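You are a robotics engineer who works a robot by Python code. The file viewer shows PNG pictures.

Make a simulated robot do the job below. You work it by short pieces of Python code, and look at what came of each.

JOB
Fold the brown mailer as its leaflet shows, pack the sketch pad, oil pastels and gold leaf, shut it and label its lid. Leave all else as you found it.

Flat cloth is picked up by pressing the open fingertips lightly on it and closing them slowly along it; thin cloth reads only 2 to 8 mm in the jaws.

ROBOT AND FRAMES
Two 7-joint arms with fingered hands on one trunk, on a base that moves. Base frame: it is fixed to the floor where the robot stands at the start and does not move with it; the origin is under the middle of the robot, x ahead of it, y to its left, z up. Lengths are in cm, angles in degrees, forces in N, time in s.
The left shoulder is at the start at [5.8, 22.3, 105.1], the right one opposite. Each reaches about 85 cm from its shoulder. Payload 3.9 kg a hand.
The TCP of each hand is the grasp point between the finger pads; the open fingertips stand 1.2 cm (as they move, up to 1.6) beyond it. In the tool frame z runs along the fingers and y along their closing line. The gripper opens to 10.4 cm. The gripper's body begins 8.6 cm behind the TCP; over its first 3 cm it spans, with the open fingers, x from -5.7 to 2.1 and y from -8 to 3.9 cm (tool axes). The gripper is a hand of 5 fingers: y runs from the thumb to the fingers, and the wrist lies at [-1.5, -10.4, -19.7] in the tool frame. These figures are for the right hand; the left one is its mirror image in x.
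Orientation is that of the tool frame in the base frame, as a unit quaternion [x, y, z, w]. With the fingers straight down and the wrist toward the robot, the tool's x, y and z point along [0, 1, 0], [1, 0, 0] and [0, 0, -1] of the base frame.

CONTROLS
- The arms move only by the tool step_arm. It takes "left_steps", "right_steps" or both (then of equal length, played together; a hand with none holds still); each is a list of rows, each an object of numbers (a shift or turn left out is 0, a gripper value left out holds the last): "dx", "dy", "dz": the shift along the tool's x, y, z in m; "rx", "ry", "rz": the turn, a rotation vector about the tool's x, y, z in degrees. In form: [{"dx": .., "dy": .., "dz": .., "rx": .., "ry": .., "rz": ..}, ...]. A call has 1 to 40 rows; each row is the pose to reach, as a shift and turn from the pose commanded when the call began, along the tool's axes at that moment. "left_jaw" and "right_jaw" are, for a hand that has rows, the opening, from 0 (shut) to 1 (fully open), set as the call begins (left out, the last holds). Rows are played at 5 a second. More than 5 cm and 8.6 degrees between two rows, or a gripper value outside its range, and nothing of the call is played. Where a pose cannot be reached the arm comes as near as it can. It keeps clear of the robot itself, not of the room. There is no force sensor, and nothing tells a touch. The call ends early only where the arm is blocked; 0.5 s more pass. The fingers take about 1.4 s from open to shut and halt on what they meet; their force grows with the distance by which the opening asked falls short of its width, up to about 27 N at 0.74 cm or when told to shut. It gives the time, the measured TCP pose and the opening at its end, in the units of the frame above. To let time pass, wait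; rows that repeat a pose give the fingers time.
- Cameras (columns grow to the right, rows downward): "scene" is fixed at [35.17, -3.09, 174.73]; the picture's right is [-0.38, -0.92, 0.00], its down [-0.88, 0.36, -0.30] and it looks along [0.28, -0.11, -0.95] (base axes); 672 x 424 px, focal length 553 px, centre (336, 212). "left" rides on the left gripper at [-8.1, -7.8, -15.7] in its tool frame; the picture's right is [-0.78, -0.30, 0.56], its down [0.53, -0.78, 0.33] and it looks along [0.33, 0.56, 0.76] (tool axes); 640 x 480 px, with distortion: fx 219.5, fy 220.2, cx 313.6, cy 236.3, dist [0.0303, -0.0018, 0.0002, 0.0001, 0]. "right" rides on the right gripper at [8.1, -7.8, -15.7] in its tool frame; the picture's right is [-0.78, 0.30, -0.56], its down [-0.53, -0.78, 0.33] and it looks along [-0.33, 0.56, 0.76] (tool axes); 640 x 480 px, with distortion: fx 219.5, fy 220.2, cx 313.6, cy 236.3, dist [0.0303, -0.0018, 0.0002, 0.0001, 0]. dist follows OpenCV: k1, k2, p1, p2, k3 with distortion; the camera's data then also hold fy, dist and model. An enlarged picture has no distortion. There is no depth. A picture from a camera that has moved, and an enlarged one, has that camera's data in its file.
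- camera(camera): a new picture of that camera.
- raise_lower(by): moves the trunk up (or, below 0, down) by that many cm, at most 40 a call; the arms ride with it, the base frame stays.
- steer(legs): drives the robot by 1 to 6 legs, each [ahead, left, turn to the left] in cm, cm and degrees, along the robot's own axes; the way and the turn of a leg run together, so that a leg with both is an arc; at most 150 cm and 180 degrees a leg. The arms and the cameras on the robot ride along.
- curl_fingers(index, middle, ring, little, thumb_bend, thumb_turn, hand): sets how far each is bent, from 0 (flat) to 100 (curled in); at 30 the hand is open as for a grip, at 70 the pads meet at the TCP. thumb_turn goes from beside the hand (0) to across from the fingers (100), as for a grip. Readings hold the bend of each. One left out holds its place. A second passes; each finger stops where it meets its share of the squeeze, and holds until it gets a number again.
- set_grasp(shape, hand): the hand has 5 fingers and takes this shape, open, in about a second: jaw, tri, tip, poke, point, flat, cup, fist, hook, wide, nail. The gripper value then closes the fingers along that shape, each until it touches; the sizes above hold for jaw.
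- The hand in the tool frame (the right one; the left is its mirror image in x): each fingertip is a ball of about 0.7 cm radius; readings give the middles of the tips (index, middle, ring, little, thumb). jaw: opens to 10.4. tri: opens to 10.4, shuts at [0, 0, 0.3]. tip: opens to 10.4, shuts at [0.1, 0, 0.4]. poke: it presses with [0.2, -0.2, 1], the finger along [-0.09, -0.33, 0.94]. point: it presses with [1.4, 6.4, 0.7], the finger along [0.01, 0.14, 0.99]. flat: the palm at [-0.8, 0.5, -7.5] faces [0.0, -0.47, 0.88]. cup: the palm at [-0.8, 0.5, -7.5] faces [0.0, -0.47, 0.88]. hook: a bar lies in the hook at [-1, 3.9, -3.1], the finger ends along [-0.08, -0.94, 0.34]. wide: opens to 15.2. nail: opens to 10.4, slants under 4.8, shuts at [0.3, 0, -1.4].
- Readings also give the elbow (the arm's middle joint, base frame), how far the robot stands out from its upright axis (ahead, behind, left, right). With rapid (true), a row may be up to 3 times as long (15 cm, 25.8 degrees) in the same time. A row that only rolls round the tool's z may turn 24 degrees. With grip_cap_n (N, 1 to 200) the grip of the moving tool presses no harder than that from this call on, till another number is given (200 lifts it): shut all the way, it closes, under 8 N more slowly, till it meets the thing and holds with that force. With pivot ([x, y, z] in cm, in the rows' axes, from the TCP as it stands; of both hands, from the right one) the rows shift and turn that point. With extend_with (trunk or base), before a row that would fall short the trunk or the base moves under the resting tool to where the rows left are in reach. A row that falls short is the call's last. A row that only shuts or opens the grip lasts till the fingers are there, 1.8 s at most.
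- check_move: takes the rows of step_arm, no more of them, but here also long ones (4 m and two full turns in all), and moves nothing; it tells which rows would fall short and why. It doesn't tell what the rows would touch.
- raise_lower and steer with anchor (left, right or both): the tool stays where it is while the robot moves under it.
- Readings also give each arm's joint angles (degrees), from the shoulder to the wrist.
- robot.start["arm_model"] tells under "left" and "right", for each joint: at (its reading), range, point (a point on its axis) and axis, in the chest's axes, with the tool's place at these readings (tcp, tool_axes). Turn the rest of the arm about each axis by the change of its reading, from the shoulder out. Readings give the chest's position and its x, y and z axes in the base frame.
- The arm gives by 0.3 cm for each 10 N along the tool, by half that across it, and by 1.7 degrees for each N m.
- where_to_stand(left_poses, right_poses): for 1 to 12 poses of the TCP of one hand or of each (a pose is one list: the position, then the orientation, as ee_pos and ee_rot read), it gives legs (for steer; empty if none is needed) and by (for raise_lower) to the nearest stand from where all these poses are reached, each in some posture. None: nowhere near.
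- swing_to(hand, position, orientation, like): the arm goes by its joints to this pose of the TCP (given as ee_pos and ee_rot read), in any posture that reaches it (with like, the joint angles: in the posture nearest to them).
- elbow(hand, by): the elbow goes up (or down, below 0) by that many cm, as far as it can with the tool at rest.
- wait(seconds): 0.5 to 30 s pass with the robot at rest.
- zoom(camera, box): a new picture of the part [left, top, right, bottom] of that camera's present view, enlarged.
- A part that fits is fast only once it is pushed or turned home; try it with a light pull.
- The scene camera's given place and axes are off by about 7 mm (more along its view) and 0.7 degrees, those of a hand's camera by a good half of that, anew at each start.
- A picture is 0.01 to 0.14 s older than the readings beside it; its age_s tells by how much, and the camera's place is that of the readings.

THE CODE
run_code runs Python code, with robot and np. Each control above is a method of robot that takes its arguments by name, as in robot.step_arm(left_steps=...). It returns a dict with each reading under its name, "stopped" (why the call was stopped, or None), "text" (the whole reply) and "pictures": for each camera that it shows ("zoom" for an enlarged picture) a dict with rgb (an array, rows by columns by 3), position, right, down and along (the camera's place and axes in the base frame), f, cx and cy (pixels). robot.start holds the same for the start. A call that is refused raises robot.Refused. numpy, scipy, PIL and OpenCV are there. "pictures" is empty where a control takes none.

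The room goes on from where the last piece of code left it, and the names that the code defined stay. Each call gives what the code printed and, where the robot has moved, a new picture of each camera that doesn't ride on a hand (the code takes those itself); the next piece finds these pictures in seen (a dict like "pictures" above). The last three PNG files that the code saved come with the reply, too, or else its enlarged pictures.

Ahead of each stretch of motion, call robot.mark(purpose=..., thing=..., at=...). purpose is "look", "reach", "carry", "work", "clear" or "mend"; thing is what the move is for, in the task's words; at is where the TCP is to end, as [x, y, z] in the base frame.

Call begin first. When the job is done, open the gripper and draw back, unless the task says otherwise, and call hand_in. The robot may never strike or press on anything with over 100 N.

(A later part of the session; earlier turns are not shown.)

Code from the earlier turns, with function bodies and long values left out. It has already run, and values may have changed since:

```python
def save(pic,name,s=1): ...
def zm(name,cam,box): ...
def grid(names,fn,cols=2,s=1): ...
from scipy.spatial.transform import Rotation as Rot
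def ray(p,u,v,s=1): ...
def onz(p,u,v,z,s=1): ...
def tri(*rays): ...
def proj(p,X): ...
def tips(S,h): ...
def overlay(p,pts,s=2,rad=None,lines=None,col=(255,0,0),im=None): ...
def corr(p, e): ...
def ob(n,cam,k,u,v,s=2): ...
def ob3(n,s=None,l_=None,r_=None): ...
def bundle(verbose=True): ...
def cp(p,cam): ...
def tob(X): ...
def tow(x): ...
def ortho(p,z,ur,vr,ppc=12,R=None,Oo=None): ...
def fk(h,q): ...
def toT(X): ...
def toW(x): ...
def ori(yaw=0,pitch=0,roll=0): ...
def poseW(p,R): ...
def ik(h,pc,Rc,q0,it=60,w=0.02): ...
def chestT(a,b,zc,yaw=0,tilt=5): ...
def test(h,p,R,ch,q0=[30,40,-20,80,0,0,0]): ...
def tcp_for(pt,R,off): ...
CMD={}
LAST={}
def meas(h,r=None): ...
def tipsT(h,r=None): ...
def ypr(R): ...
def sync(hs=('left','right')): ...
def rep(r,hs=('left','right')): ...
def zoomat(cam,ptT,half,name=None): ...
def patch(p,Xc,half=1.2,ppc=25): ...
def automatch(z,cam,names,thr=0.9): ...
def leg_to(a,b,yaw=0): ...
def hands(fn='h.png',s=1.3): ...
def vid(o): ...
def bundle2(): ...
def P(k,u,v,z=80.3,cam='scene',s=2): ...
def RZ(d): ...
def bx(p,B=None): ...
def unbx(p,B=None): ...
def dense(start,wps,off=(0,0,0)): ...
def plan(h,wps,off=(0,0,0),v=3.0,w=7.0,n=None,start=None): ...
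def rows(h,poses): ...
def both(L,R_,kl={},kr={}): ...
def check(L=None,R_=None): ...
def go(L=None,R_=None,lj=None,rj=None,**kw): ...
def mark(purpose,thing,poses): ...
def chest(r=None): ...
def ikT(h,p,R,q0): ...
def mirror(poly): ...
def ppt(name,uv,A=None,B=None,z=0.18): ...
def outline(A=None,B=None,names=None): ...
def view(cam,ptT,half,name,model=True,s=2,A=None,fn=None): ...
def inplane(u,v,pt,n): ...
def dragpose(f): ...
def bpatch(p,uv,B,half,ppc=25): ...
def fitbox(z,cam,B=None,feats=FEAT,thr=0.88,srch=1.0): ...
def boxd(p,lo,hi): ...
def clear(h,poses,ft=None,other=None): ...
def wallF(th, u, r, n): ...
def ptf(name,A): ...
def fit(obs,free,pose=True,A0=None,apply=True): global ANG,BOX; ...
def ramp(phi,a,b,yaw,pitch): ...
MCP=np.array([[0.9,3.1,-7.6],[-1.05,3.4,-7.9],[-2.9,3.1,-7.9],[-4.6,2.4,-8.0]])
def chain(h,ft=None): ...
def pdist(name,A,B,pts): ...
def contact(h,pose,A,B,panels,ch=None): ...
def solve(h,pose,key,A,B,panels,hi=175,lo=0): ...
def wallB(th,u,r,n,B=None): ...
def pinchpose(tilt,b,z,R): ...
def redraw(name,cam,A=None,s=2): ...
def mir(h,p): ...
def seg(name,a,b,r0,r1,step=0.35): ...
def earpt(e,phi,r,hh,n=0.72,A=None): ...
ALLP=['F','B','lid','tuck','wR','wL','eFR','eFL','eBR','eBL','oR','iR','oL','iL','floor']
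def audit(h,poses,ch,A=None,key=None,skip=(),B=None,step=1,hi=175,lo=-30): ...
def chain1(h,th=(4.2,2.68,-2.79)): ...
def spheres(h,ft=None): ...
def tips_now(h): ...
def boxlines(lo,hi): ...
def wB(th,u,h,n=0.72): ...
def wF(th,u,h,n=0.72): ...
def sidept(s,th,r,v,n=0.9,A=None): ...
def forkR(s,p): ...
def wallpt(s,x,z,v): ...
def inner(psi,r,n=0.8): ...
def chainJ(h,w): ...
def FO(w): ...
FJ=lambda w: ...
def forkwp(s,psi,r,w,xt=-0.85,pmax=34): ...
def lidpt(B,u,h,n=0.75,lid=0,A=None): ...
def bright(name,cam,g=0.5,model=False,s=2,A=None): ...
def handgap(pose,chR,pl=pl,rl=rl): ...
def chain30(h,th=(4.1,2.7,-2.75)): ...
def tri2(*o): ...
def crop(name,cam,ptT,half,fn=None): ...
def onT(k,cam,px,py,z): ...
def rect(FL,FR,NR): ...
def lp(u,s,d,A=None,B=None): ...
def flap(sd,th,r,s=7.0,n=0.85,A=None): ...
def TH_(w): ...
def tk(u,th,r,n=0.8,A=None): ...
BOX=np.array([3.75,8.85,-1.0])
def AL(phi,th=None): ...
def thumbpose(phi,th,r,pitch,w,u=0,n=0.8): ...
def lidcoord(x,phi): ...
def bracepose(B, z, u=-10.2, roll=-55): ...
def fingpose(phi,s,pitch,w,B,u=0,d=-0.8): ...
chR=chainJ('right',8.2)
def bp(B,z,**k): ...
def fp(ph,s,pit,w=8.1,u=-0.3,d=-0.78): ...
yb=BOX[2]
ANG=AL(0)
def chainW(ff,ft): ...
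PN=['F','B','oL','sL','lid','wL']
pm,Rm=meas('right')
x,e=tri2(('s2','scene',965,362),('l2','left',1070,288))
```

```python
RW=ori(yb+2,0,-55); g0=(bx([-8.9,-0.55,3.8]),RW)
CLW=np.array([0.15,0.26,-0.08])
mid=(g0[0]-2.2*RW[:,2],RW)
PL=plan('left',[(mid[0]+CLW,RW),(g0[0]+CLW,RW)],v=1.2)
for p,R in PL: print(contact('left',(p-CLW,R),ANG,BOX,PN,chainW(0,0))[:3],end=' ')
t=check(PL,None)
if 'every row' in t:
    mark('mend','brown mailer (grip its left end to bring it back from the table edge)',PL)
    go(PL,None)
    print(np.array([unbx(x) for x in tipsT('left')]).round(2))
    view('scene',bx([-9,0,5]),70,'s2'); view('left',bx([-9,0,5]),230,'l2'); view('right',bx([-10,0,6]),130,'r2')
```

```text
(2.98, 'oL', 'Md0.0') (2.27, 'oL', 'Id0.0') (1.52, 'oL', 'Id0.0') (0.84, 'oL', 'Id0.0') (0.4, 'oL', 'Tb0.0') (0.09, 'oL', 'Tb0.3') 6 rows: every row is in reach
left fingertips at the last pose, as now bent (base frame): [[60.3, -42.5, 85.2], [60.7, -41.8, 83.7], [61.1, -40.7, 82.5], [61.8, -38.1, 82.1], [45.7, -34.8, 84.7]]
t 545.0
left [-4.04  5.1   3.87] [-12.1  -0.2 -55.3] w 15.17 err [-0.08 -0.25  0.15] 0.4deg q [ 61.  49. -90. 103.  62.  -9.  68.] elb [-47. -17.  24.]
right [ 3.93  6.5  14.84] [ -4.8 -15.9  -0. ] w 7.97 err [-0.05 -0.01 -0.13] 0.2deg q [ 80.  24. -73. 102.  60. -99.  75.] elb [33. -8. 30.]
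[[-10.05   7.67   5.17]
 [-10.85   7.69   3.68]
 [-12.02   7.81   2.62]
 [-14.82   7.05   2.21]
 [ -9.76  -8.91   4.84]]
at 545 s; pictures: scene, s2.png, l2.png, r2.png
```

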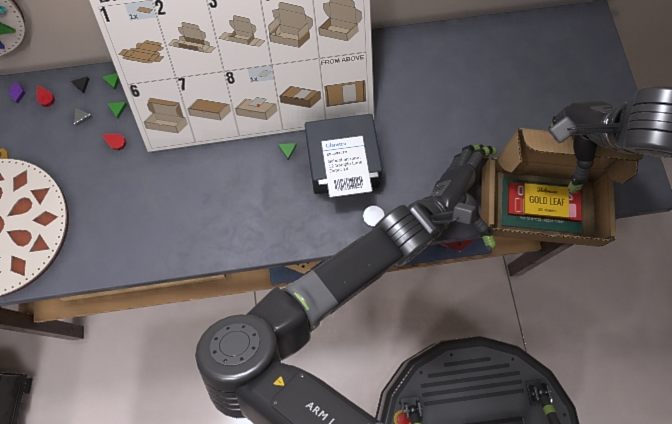

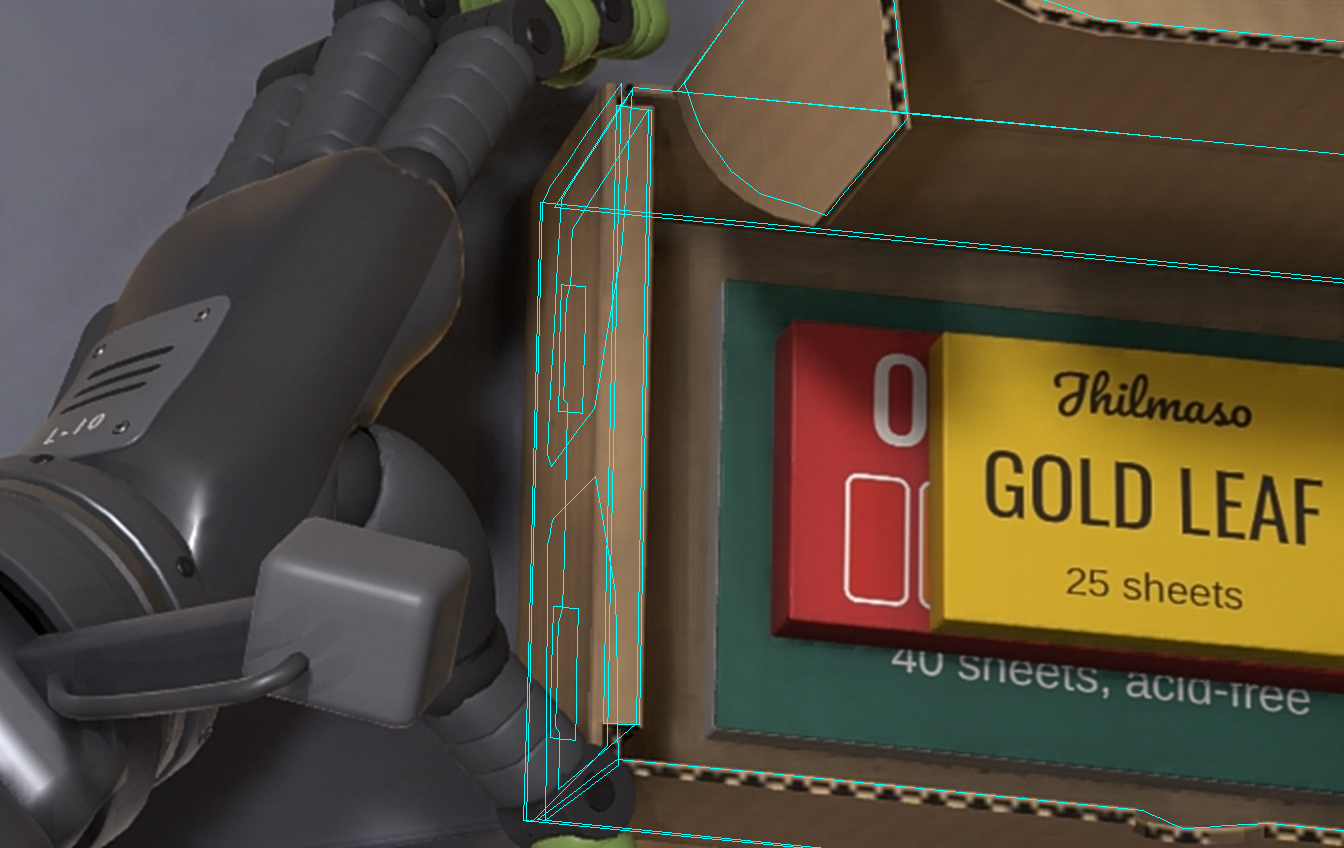

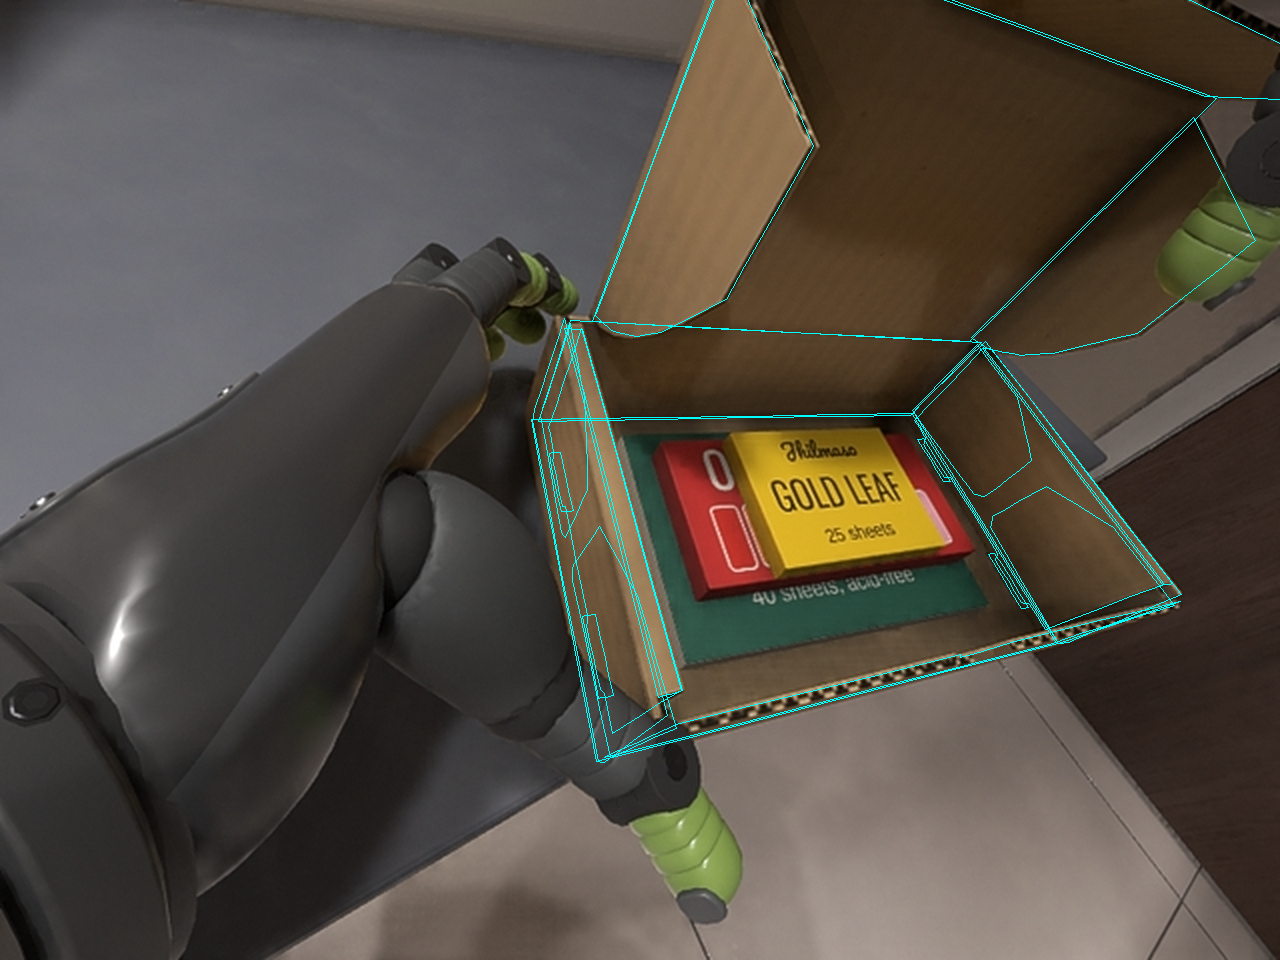

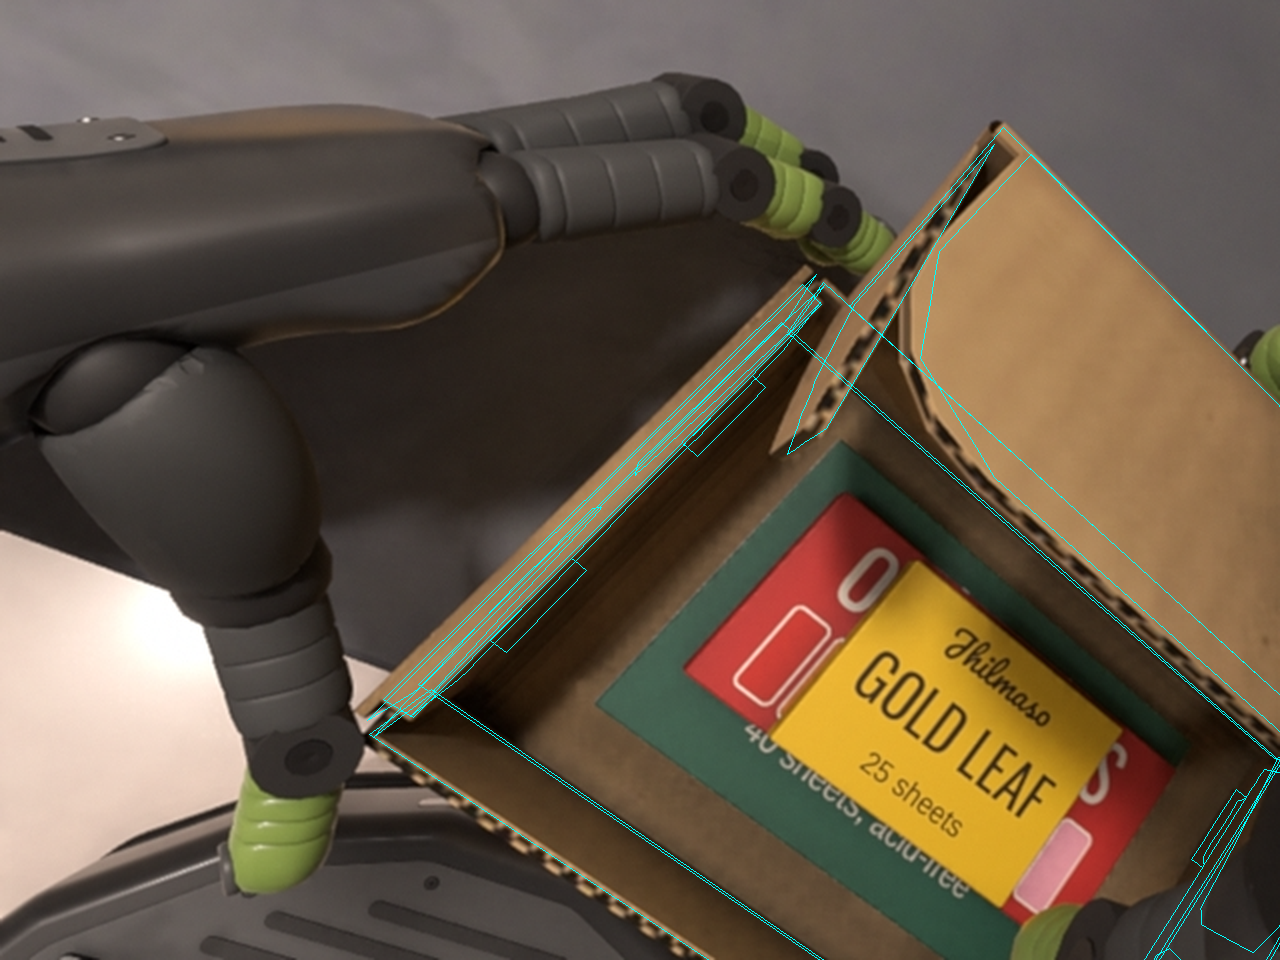

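```python
print({k:v for k,v in LAST['r'].items() if 'left' in k and k not in ('pictures',)})
def thumbW(f):
    g=lambda a,b,c:np.array([np.interp(f,[0,1,1.5],[a[i],b[i],c[i]]) for i in range(3)])
    t=g([0,-8.26,-1.37],[0,-6,0.2],[0,-4.87,0.34]); t[2]+=0.3*4*min(f,1)*(1-min(f,1))
    k=g([0.1,-6.5,-2.78],[0,-5.65,-2.0],[0,-5.18,-1.81]); c=g([0.4,-4.49,-5.15],[0.4,-4.1,-4.8],[0.4,-3.9,-4.6])
    return seg('Ta',t,k,0.8,0.95)+seg('Tb',k,c,0.95,1.2)
for dy,u0,v0,z0 in [(-4,-8.9,-0.9,3.7),(-6,-8.9,-0.9,3.7),(-6,-8.7,-0.9,3.7),(-8,-8.8,-0.9,3.7),(-6,-9.1,-1.0,3.7),(-3,-9.1,-0.9,3.7)]:
    R=ori(yb+dy,0,-55); po=(bx([u0,v0,z0]),R); s='%s '%((dy,u0,v0,z0),)
    for nm in 'TIMR':
        fn=(lambda f:thumbW(f)) if nm=='T' else (lambda f:[c for c in chainW(f,f) if c[0][0]==nm])
        o=contact('left',po,ANG,BOX,PN,fn(0))[0]
        for f in np.arange(0,1.5,0.05):
            ch=fn(f); c=contact('left',po,ANG,BOX,PN,ch)
            if c[0]<=0: break
        d=unbx(po[0]+R@ch[0][1])-unbx(po[0]+R@ch[3][1])
        s+='\n    %s open %.2f f=%.2f %s %s tip %s slope %.0f'%(nm,o,f,c[1],c[2],unbx(po[0]+R@ch[0][1]).round(1),np.degrees(np.arctan2(abs(d[1]),d[0])))
    print(s)
```

```text
{'left_ee_pos': [52.57, -39.63, 83.99], 'left_ee_rot': [0.754, 0.465, -0.396, 0.242], 'left_width': 15.17, 'left_shape': 'wide', 'left_bend': [14.0, 16.0, 13.0, 0.0, 0.0, 100.0], 'left_fingertips': [[-0.55, 8.22, -1.53], [1.13, 8.27, -1.34], [2.66, 8.44, -1.69], [4.61, 7.77, -3.78], [-0.09, -8.36, -1.53]], 'left_joint angles': [61.4, 48.6, -90.5, 103.2, 62.4, -9.4, 68.5], 'left_elbow': [41.62, 7.35, 104.45], "left joints allow a turn about the tool's z of": [300.0, -180.0], 'trunk travel left (down, up)': [-28.0, 11.2]}
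(-4, -8.9, -0.9, 3.7) 
    T open 0.61 f=0.55 oL Ta2.1 tip [-9.6 -7.9  3.8] slope 33
    I open -0.15 f=0.00 oL Im0.3 tip [-9.1  7.4  5. ] slope 17
    M open 0.17 f=0.10 oL Md1.0 tip [-9.8  7.1  3.4] slope 10
    R open 0.55 f=0.25 oL Rd0.0 tip [-10.9   6.8   2.2] slope 9
(-6, -8.9, -0.9, 3.7) 
    T open 0.73 f=0.60 oL Ta1.8 tip [-9.7 -7.8  3.8] slope 33
    I open -0.14 f=0.00 oL Im0.3 tip [-8.9  7.4  5. ] slope 15
    M open 0.16 f=0.10 oL Md1.4 tip [-9.6  7.2  3.4] slope 8
    R open 0.48 f=0.25 oL Rd0.0 tip [-10.6   6.9   2.2] slope 7
(-6, -8.7, -0.9, 3.7) 
    T open 0.56 f=0.50 oL Ta2.1 tip [-9.7 -8.   3.9] slope 37
    I open -0.16 f=0.00 oL Im0.7 tip [-8.7  7.4  5. ] slope 15
    M open 0.10 f=0.10 oL Md1.4 tip [-9.4  7.2  3.4] slope 8
    R open 0.42 f=0.20 oL Rd0.0 tip [-10.5   7.    2.2] slope 8
(-8, -8.8, -0.9, 3.7) 
    T open 0.78 f=0.60 oL Ta1.8 tip [-9.9 -7.7  3.8] slope 35
    I open -0.12 f=0.00 B Im0.3 tip [-8.5  7.4  5. ] slope 13
    M open 0.09 f=0.05 oL Mm0.3 tip [-9.2  7.3  3.4] slope 7
    R open 0.43 f=0.20 oL Rd0.3 tip [-10.3   7.    2.2] slope 6
(-6, -9.1, -1.0, 3.7) 
    T open 0.95 f=0.70 F Ta1.0 tip [-9.8 -7.6  3.7] slope 29
    I open -0.21 f=0.00 oL Im0.3 tip [-9.1  7.3  5. ] slope 15
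    M open 0.11 f=0.05 oL Md1.0 tip [-9.8  7.2  3.4] slope 9
    R open 0.48 f=0.25 oL Rd0.0 tip [-10.8   6.8   2.2] slope 7
(-3, -9.1, -0.9, 3.7) 
    T open 0.71 f=0.60 F Ta1.4 tip [-9.6 -7.8  3.8] slope 30
    I open -0.08 f=0.00 oL Id1.4 tip [-9.5  7.4  5. ] slope 18
    M open 0.25 f=0.15 oL Md0.7 tip [-10.1   7.    3.4] slope 10
    R open 0.74 f=0.35 oL Rd0.0 tip [-11.1   6.5   2.1] slope 8
at 545 s; pictures: none, as the robot has not moved
```

```python
RW=ori(yb-4,0,-55); g0=(bx([-9.1,-0.8,3.7])+np.array([0.08,0.25,-0.12]),RW)
PL=plan('left',[g0],v=0.5,w=3)
t=check(PL,None)
if 'every row' in t:
    go(PL,None,grip_cap_n=16)
    r=robot.curl_fingers(index=32,middle=32,ring=28,thumb_bend=42,hand='left'); rep(r)
    print(r['left_bend'],r['left_fingertips']); print(np.array([unbx(x) for x in tipsT('left')]).round(2))
    view('scene',bx([-4,0,5]),100,'s2'); view('left',bx([-9,0,5]),230,'l2'); view('right',bx([-10,0,6]),130,'r2')
```

```text
4 rows: every row is in reach
left fingertips at the last pose, as now bent (base frame): [[59.9, -42.9, 85.1], [60.4, -42.3, 83.6], [61.2, -41.3, 82.5], [62.2, -38.6, 82.1], [46.1, -33.7, 84.6]]
t 546.4
left [-4.45  4.92  3.66] [-17.8  -0.1 -55.3] w 15.17 err [-0.16 -0.22  0.08] 0.3deg q [  88.   42. -127.  100.   72.   12.   73.] elb [-44. -12.  33.]
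right [ 3.94  6.5  14.83] [ -4.7 -16.    0.1] w 7.97 err [-0.04 -0.   -0.14] 0.1deg q [ 80.  24. -73. 102.  60. -99.  75.] elb [33. -8. 30.]
t 547.7
left [-4.41  4.93  3.63] [-17.8  -0.2 -55.3] w 11.83 err [-0.12 -0.21  0.05] 0.4deg q [  88.   42. -127.  100.   72.   12.   73.] elb [-44. -12.  33.]
right [ 3.97  6.54 14.81] [ -4.9 -16.    0.2] w 7.97 err [-0.01  0.04 -0.16] 0.3deg q [ 80.  24. -73. 102.  60. -99.  75.] elb [33. -8. 30.]
[19.0, 25.0, 22.0, 0.0, 33.0, 100.0] [[-0.68, 7.58, -0.74], [1.12, 6.86, -0.1], [2.82, 7.1, -0.45], [4.61, 7.77, -3.78], [1.92, -5.52, -0.02]]
[[ -8.87   6.81   4.59]
 [ -9.42   6.11   2.75]
 [-10.66   6.43   1.55]
 [-14.36   7.35   1.97]
 [-10.62  -6.21   2.08]]
at 548 s; pictures: scene, s2.png, l2.png, r2.png
```

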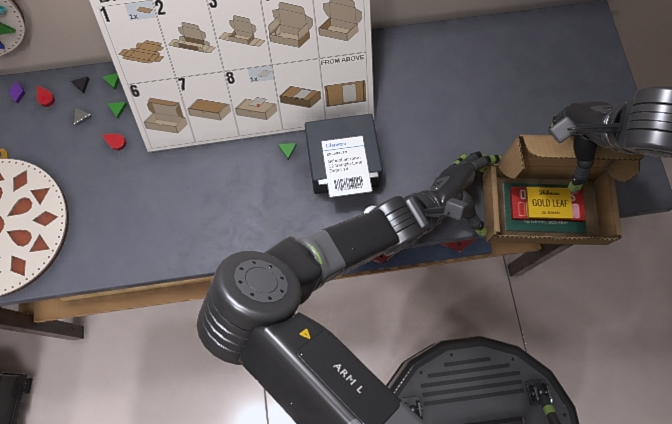

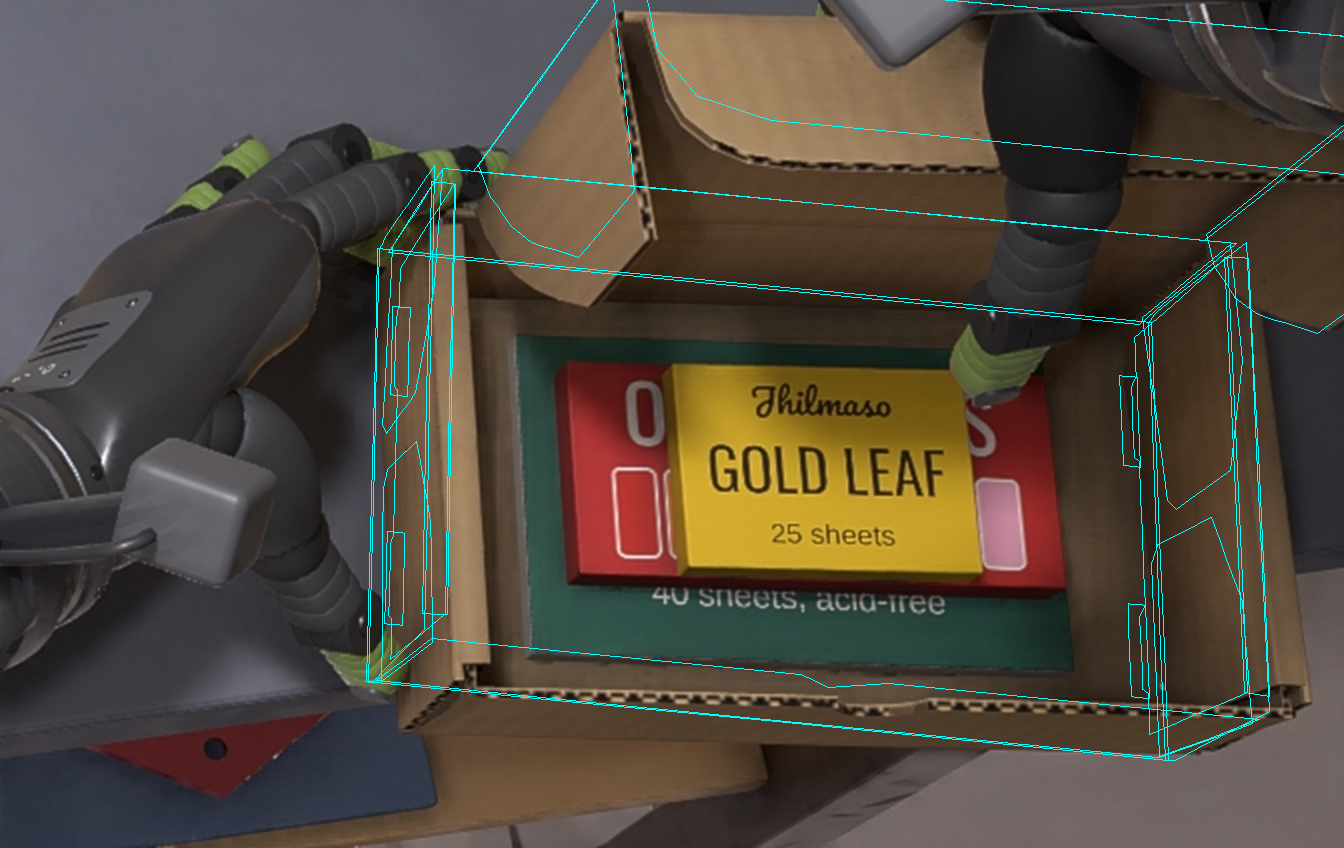

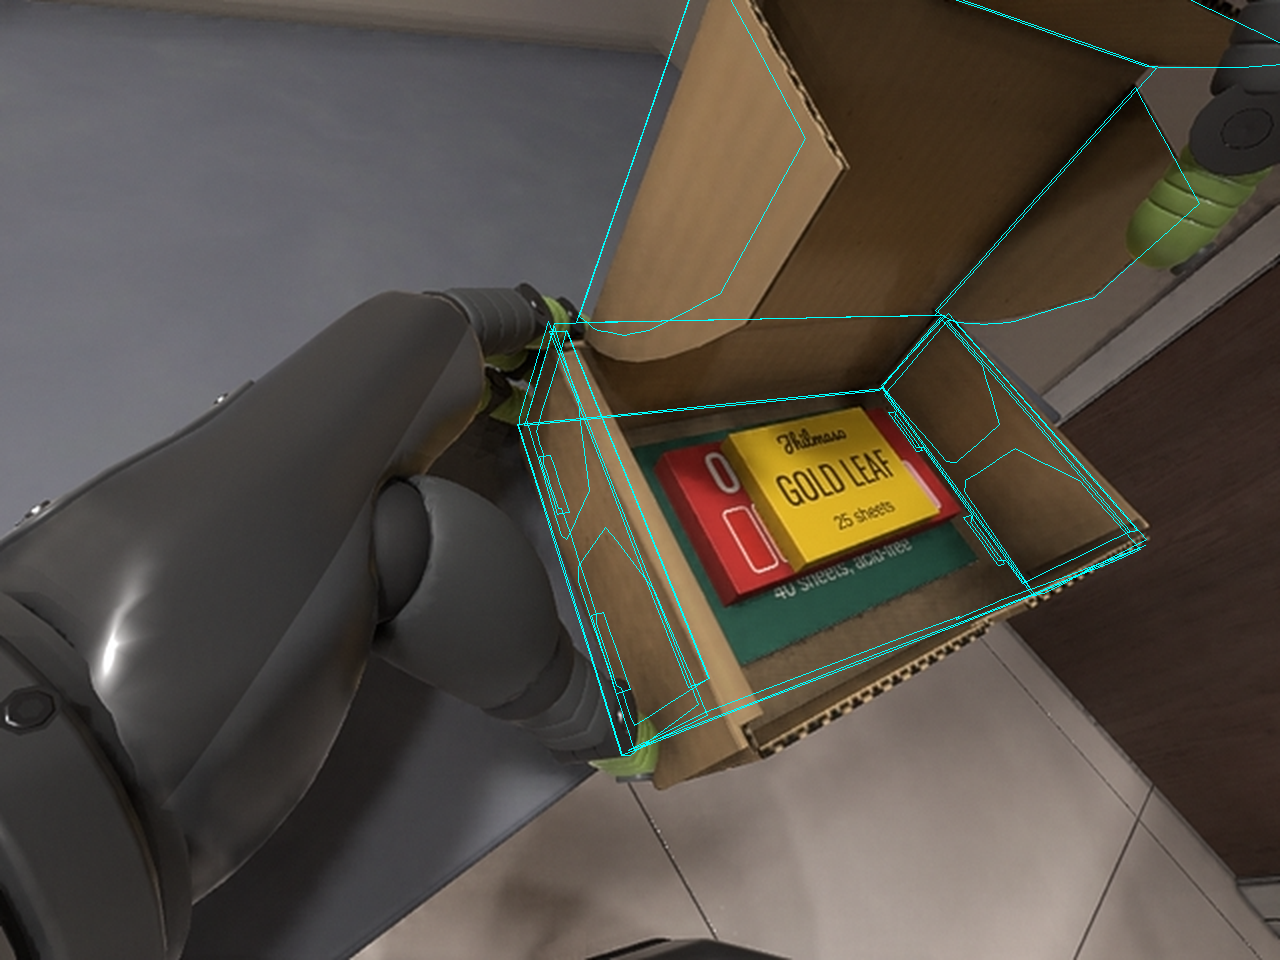

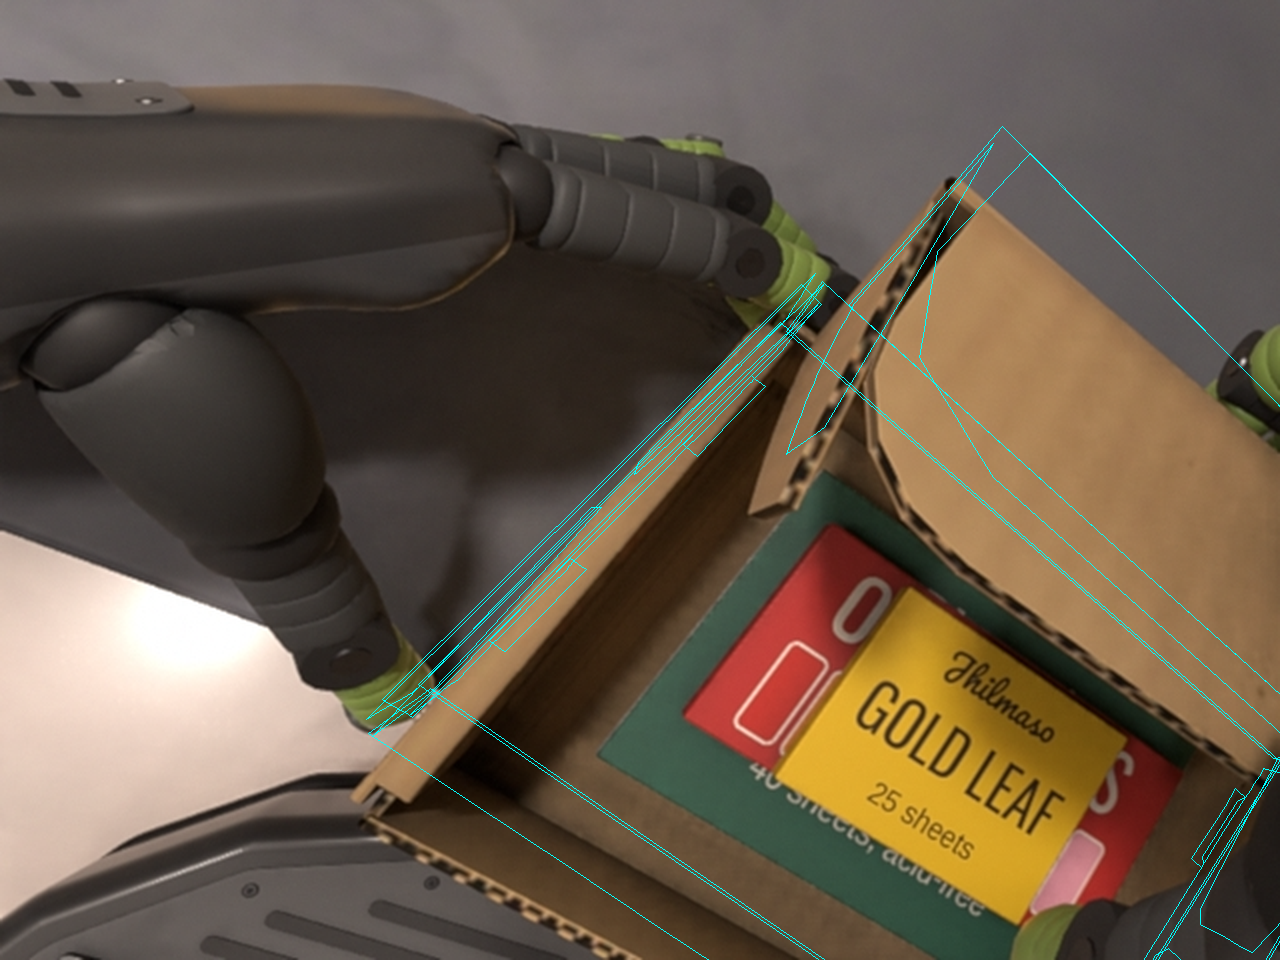

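```python
obs=[('s2','scene','floor',(-10.36,-6.08),404,729,0),('s2','scene','F',(-10.1,-11.57),474,686),('s2','scene','F',(10.1,-11.57),1290,710),('s2','scene','lid',(-9.28,23.35),620,18),('s2','scene','wL',(-13.82,21.05),652,238),('s2','scene','tuck',(-6.6,28.2),790,163),
('l2','left','floor',(-10.36,-6.08),660,786,0),('l2','left','F',(-10.1,-11.57),758,752),('l2','left','F',(10.1,-11.57),1146,534),('l2','left','wL',(-13.82,21.05),845,166),
('r2','right','F',(-10.1,-11.57),367,820),('r2','right','lid',(-9.28,23.35),951,186)]
fit(obs,['lid','wL','tuck','tip','dz','roll'],apply=False)
fit(obs,['lid','wL','tuck','F'])
yb=BOX[2]
print(np.array([unbx(x) for x in tipsT('left')]).round(2))
print(np.array([unbx(x) for x in tipsT('right')]).round(2))
print([contact('right',CMD['right'],ANG,BOX,[pn],chR)[:3] for pn in ('lid','tuck')])
view('scene',bx([0,0,6]),100,'s3')
```

```text
{'lid': 1.08, 'wL': 103.13, 'tuck': 64.05, 'tip': 0.99, 'dz': -0.06, 'roll': 0.02} [ 5.06  3.06 -9.6 ] res [0.1  0.12 0.12 0.04 0.05 0.   0.02 0.1  0.01 0.09 0.09 0.02]
{'lid': 2.33, 'wL': 103.9, 'tuck': 63.42, 'F': 85.64} [ 5.03  3.   -9.76] res [0.1  0.08 0.17 0.02 0.05 0.03 0.06 0.14 0.16 0.13 0.11 0.02]
[[ -8.78   7.84   4.59]
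 [ -9.38   7.19   2.75]
 [-10.59   7.6    1.55]
 [-14.22   8.79   1.97]
 [-11.5   -5.01   2.08]]
[[-2.6   7.82 13.04]
 [-0.93  7.94 13.09]
 [ 0.63  8.11 13.46]
 [ 2.16  8.77 14.81]
 [-1.19 -1.45 15.83]]
[(0.71, 'lid', 'Id0.0'), (1.11, 'tuck', 'Tb2.8')]
at 548 s; pictures: s3.png
```

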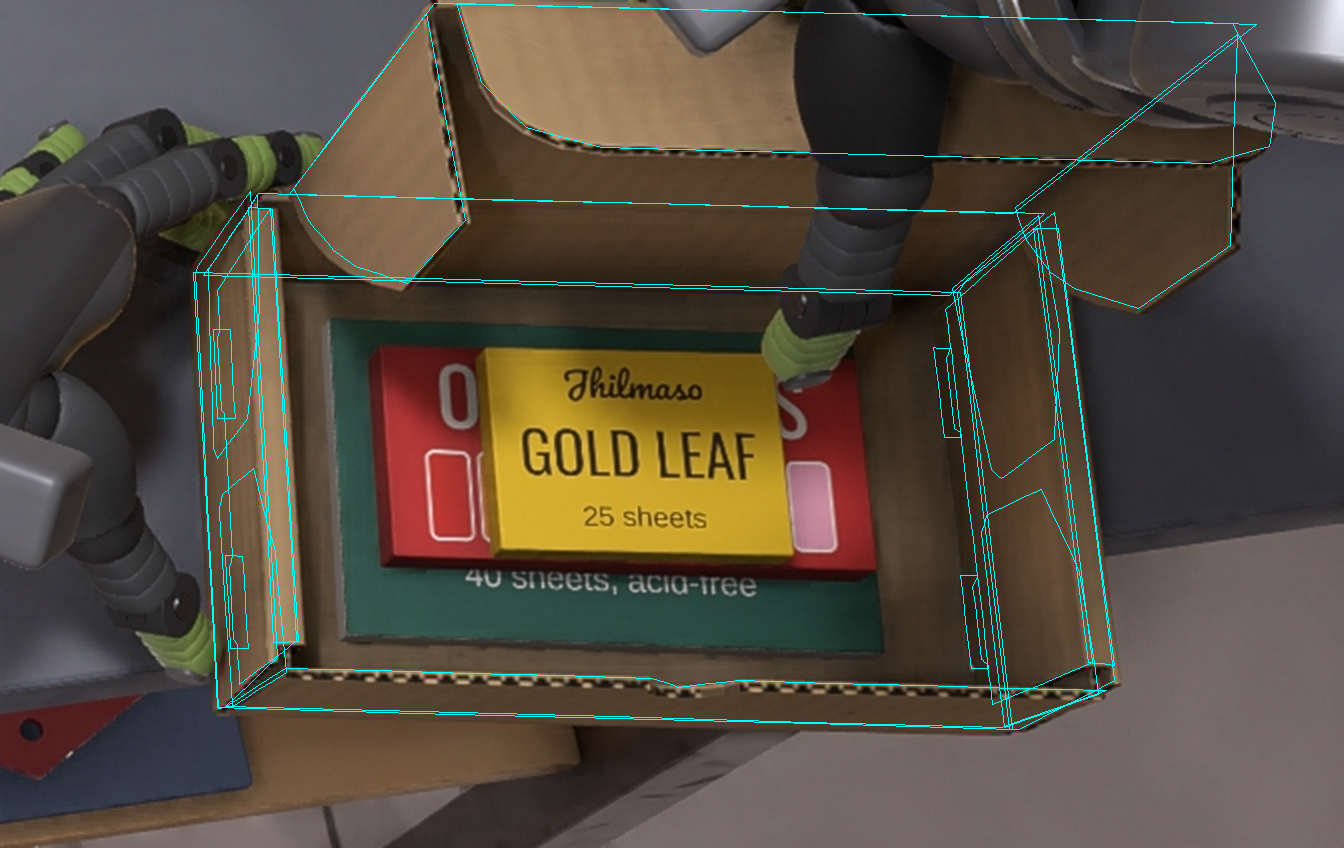

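```python
IW=np.array([-0.55,8.22,-1.5])
def stop(B,u=2.0,v=-7.25,z=4.2,dy=1,roll=-48):
    R=ori(B[2]+dy,0,roll); return tcp_for(bx([u,v,z],B),R,IW),R
pl_,Rl_=CMD['left']; du=bx([1,0,0])-bx([0,0,0]); dv=bx([0,1,0])-bx([0,0,0])
wps=[(pl_-2.2*du+0.3*dv+[0,0,0.3],Rl_),stop(BOX,-13.0,6.5,5.4,-6,-54),stop(BOX,-13.0,-4,5.3,-2,-52),stop(BOX,-12.0,-8.6,5.0,0,-50),stop(BOX,-7,-9.4,4.6),stop(BOX,0.5,-9.0,4.3),stop(BOX,2.0,-8.0,4.2)]
PL=plan('left',wps,v=2.6)
print([contact('left',p,ANG,BOX,ALLP,chainW(0,0))[0] for p in PL])
t=check(PL,None); clear('left',PL)
B1=np.array([5.6,10.5,-1.0])
print(check(PL+[stop(B1)],None)[:60])
print(clear.__doc__, ypr(CMD['left'][1]))
```

```text
[1.85, 1.52, 1.7, 1.7, 1.7, 1.7, 1.57, 1.21, 1.65, 1.84, 2.1, 1.98, 1.85, 1.43, 0.77]
15 rows: every row is in reach
left fingertips at the last pose, as now bent (base frame): [[38.8, -46.7, 83.8], [38.5, -45.7, 82.1], [38.8, -44.4, 81.0], [41.7, -41.3, 82.1], [27.6, -40.3, 81.6]]
left {'table': (0.9, 't2', 0), 'printer': (5.4, 'w0', 0), 'label': (4.5, 'w', 0), 'disc': (5.9, 'k3', 3)}
16 rows: every row is in reach
left fingertips at the last pose, as now bent (base frame): [[46.6, -50.8, 83.8], [46.1, -49.8, 82.1], [46.2, -48.5, 81.0], [48.6, -45.0, 82.1], [34.6, -46.2, 81.6]]
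every row is in reach
left fingertips at the last pose, as n
None [-18.03   0.   -55.  ]
at 548 s; pictures: scene
```

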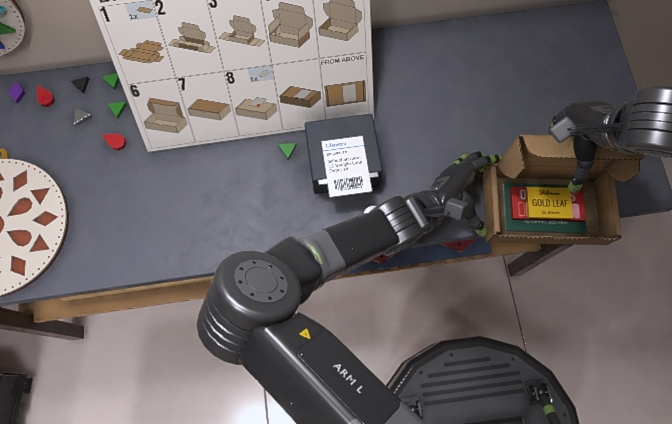

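```python
wps=[(pl_-2.2*du+0.3*dv+[0,0,0.3],Rl_),stop(BOX,-13.2,6.5,5.4,-6,-54),stop(BOX,-13.4,-5,5.3,-2,-52),stop(BOX,-12.8,-8.9,5.0,0,-50),stop(BOX,-8,-9.7,4.6),stop(BOX,0.5,-9.0,4.3),stop(BOX,2.0,-7.9,4.2)]
PL=plan('left',wps,v=2.3)
t=check(PL,None)
if 'every row' in t:
    mark('mend','front wall of the brown mailer (push it back from the table edge)',PL)
    go(PL,None,lj=1.0,grip_cap_n=200)
    print(np.array([unbx(x) for x in tipsT('left')]).round(2))
    view('scene',bx([0,-3,5]),110,'s2'); view('left',bx([0,-3,5]),150,'l2'); view('right',bx([-2,-6,4]),150,'r2')
```

```text
17 rows: every row is in reach
left fingertips at the last pose, as now bent (base frame): [[38.9, -46.8, 83.8], [38.6, -45.7, 82.1], [38.9, -44.5, 81.0], [41.7, -41.4, 82.1], [27.7, -40.4, 81.6]]
t 552.2
left [  5.04 -13.62   2.87] [ -8.7  -0.3 -48.3] w 15.2 err [-0.11 -0.25  0.08] 0.4deg q [ 15.  34. -64. 133.   4. -51.  88.] elb [-41. -31.   9.]
right [ 3.98  6.58 14.88] [ -4.7 -16.1   0.4] w 7.97 err [ 0.    0.08 -0.09] 0.4deg q [ 81.  24. -74. 102.  60. -98.  75.] elb [33. -8. 30.]
[[  2.01  -8.21   4.32]
 [  0.97  -8.07   2.9 ]
 [ -0.36  -8.01   1.85]
 [ -3.    -8.87   1.93]
 [  1.85 -24.73   3.9 ]]
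at 552 s; pictures: scene, s2.png, l2.png, r2.png
```

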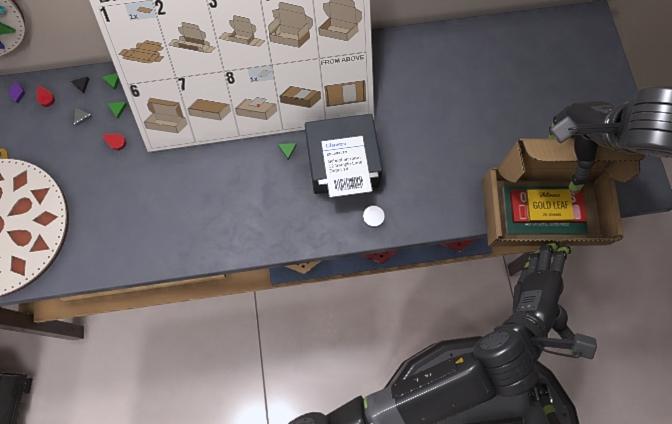

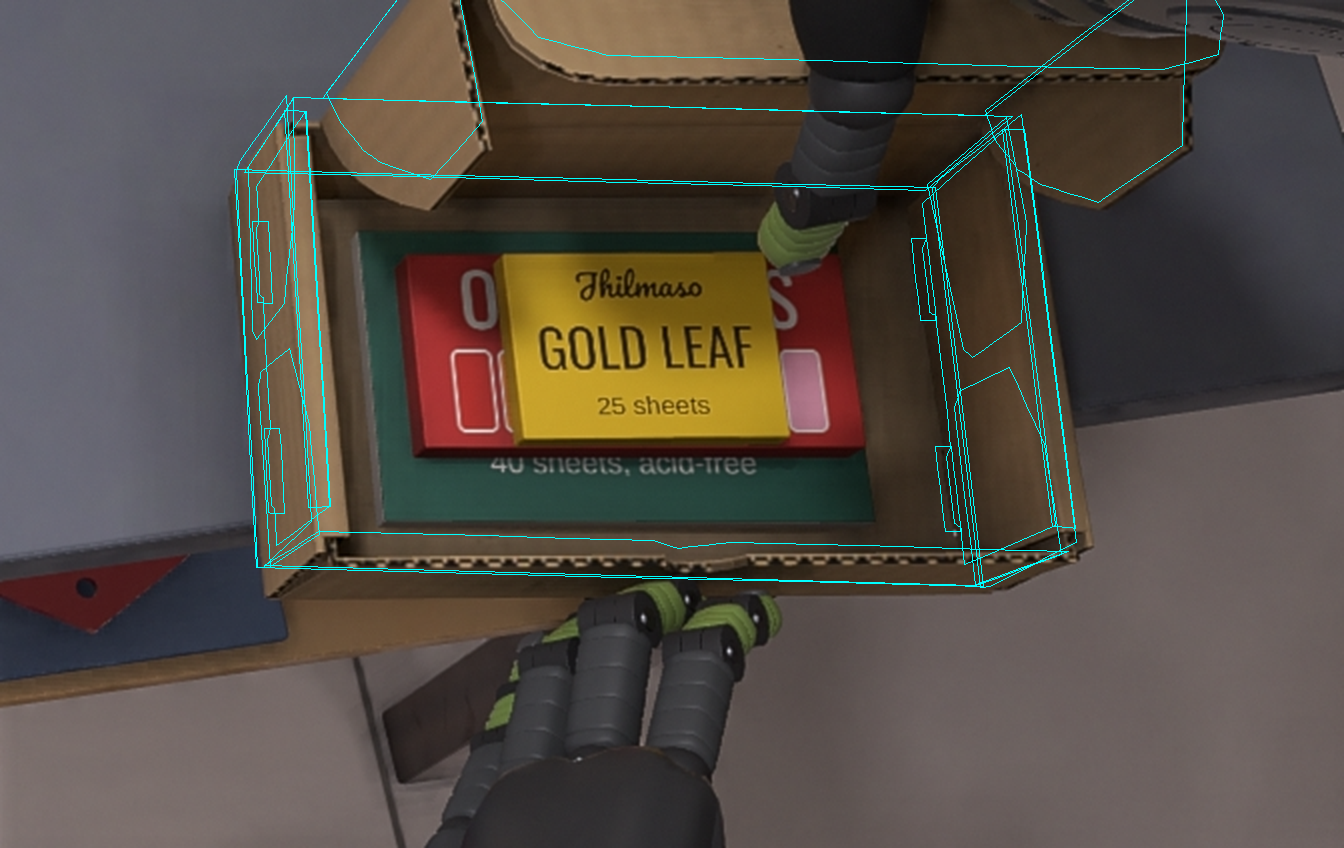

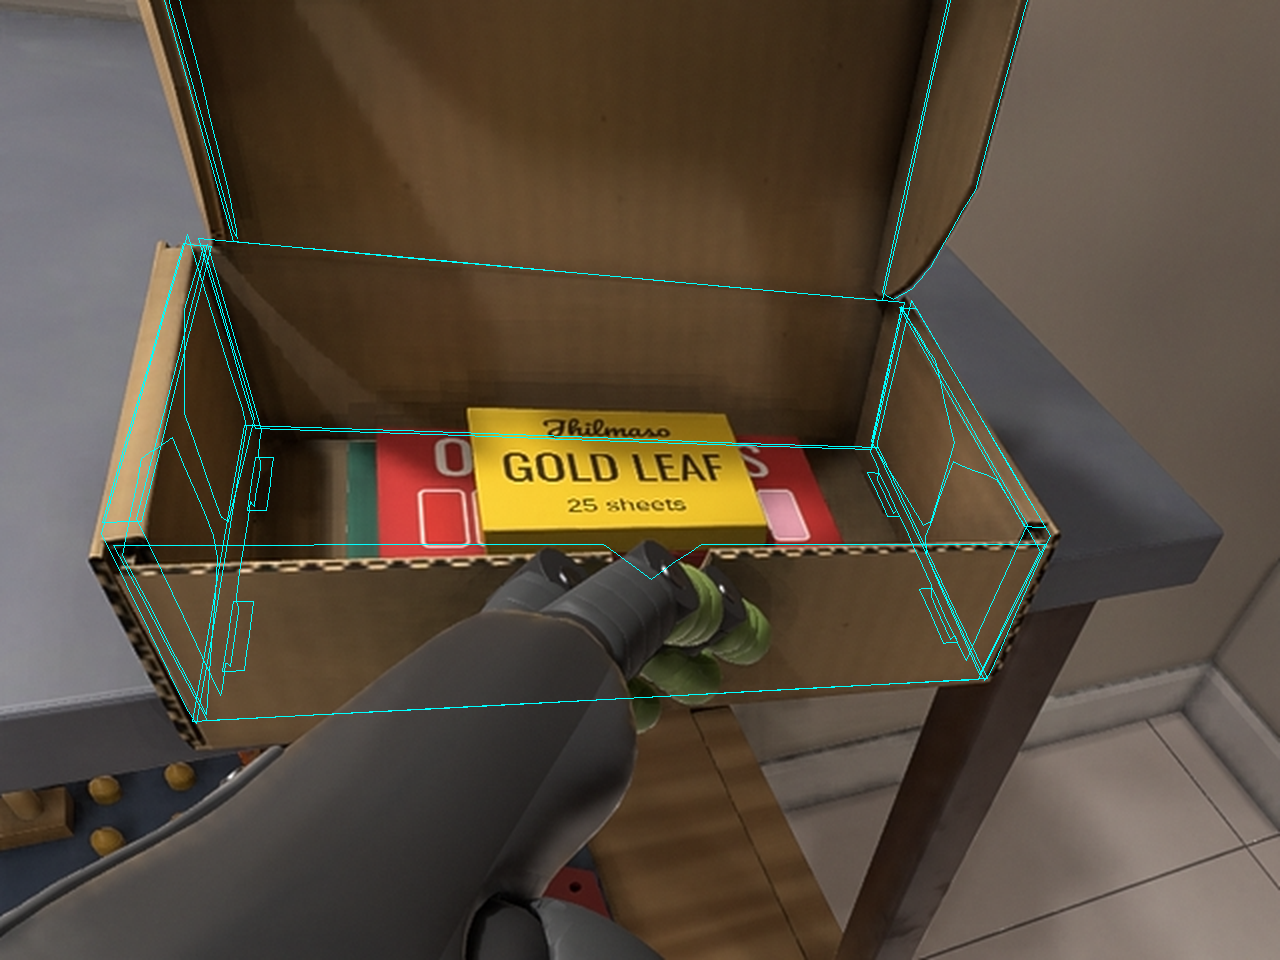

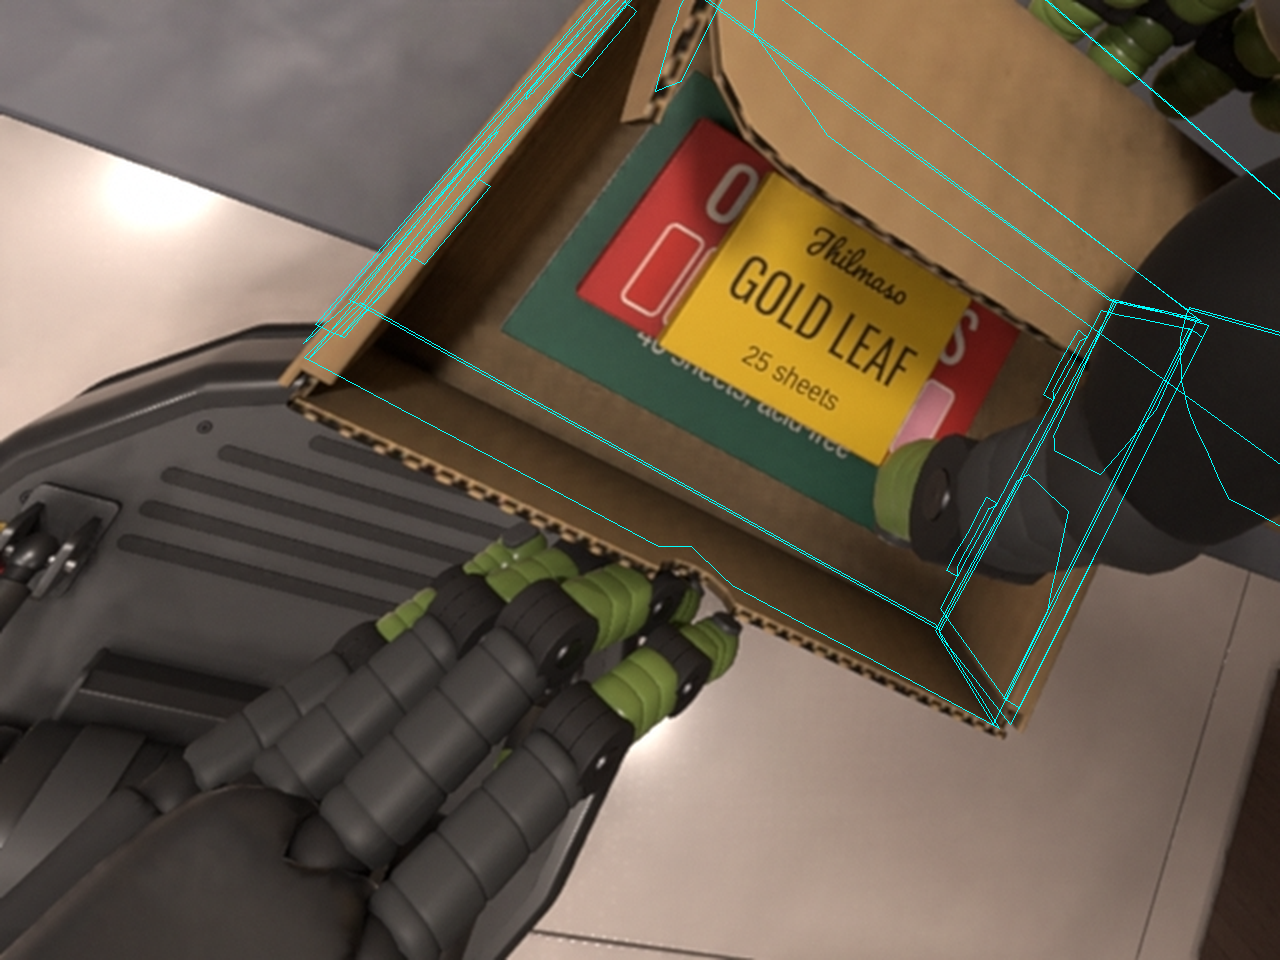

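```python
obs=[('s2','scene','floor',(-10.36,-6.08),268,596,0),('s2','scene','F',(-10.1,-11.57),333,558),('s2','scene','F',(10.1,-11.57),1076,558),('s2','scene','wL',(-13.82,21.05),488,148),('s2','scene','wR',(13.82,21.05),1190,148),('s2','scene','tuck',(-6.6,28.2),612,79),
('l2','left','F',(-10.1,-11.57),120,566),('l2','left','F',(10.1,-11.57),1050,546),('l2','left','floor',(-10.36,-6.08),196,745,0),
('r2','right','F',(-10.1,-11.57),294,400),('r2','right','F',(10.1,-11.57),1003,735)]
fit(obs,['lid','tuck','F'])
B0=BOX.copy(); yb=B0[2]
Bm=np.array([5.65,6.8,-4.0])
def rfollow(B,d=-1.5,s=7.6,pit=-15,u=-0.3,phi=0):
    return fingpose(phi,s,pit,8.1,B,u=u,d=d)
print([contact('right',rfollow(Bm),AL(0),Bm,[pn],chR)[:3] for pn in ('lid','tuck')],[contact('right',CMD['right'],ANG,B0,[pn],chR)[:3] for pn in ('lid','tuck')])
CL2=np.array([0.1,0.25,-0.08])
def st2(B,**k):
    p,R=stop(B,**k); return p+CL2,R
PL=plan('left',[st2(B0,u=2.7,v=-7.5),st2(Bm,u=2.8,v=-7.45)],v=0.8,n=8)
PR=plan('right',[rfollow(Bm)],n=7); PR=[CMD['right']]+PR
t=check(PL,PR)
if 'every row' in t:
    go(PL,PR); BOX=Bm.copy()
    view('scene',bx([0,-1,5]),110,'s2'); view('left',bx([0,-3,5]),150,'l2'); view('right',bx([-2,-6,4]),150,'r2')
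```

```text
{'lid': 2.04, 'tuck': 63.62, 'F': 86.15} [ 5.03  2.53 -8.08] res [0.08 0.08 0.1  0.07 0.14 0.03 0.11 0.16 0.24 0.14 0.06]
[(0.71, 'lid', 'Id0.0'), (1.12, 'tuck', 'Tb3.1')] [(1.22, 'lid', 'Id0.0'), (0.75, 'tuck', 'Tb2.8')]
8 rows: every row is in reach
left fingertips at the last pose, as now bent (base frame): [[43.9, -49.7, 84.3], [44.3, -48.8, 82.9], [44.8, -47.5, 81.9], [44.8, -44.8, 82.0], [28.3, -44.4, 83.9]]
right fingertips at the last pose, as now bent (base frame): [[59.5, -51.1, 93.3], [58.9, -52.7, 93.3], [58.5, -54.2, 93.7], [58.4, -55.9, 95.1], [50.4, -48.7, 95.9]]
t 555.3
left [ 8.14 -8.99  2.77] [ -3.   -0.2 -48. ] w 15.2 err [-0.2  -0.17  0.06] 0.2deg q [ 18.  24. -62. 126.   1. -56.  90.] elb [-35. -29.   7.]
right [ 5.58 10.23 14.69] [ -3.7 -15.2   0.2] w 7.97 err [ 0.    0.16 -0.1 ] 0.3deg q [ 81.  25. -74.  95.  60. -94.  68.] elb [33. -8. 31.]
at 555 s; pictures: scene, s2.png, l2.png, r2.png
```

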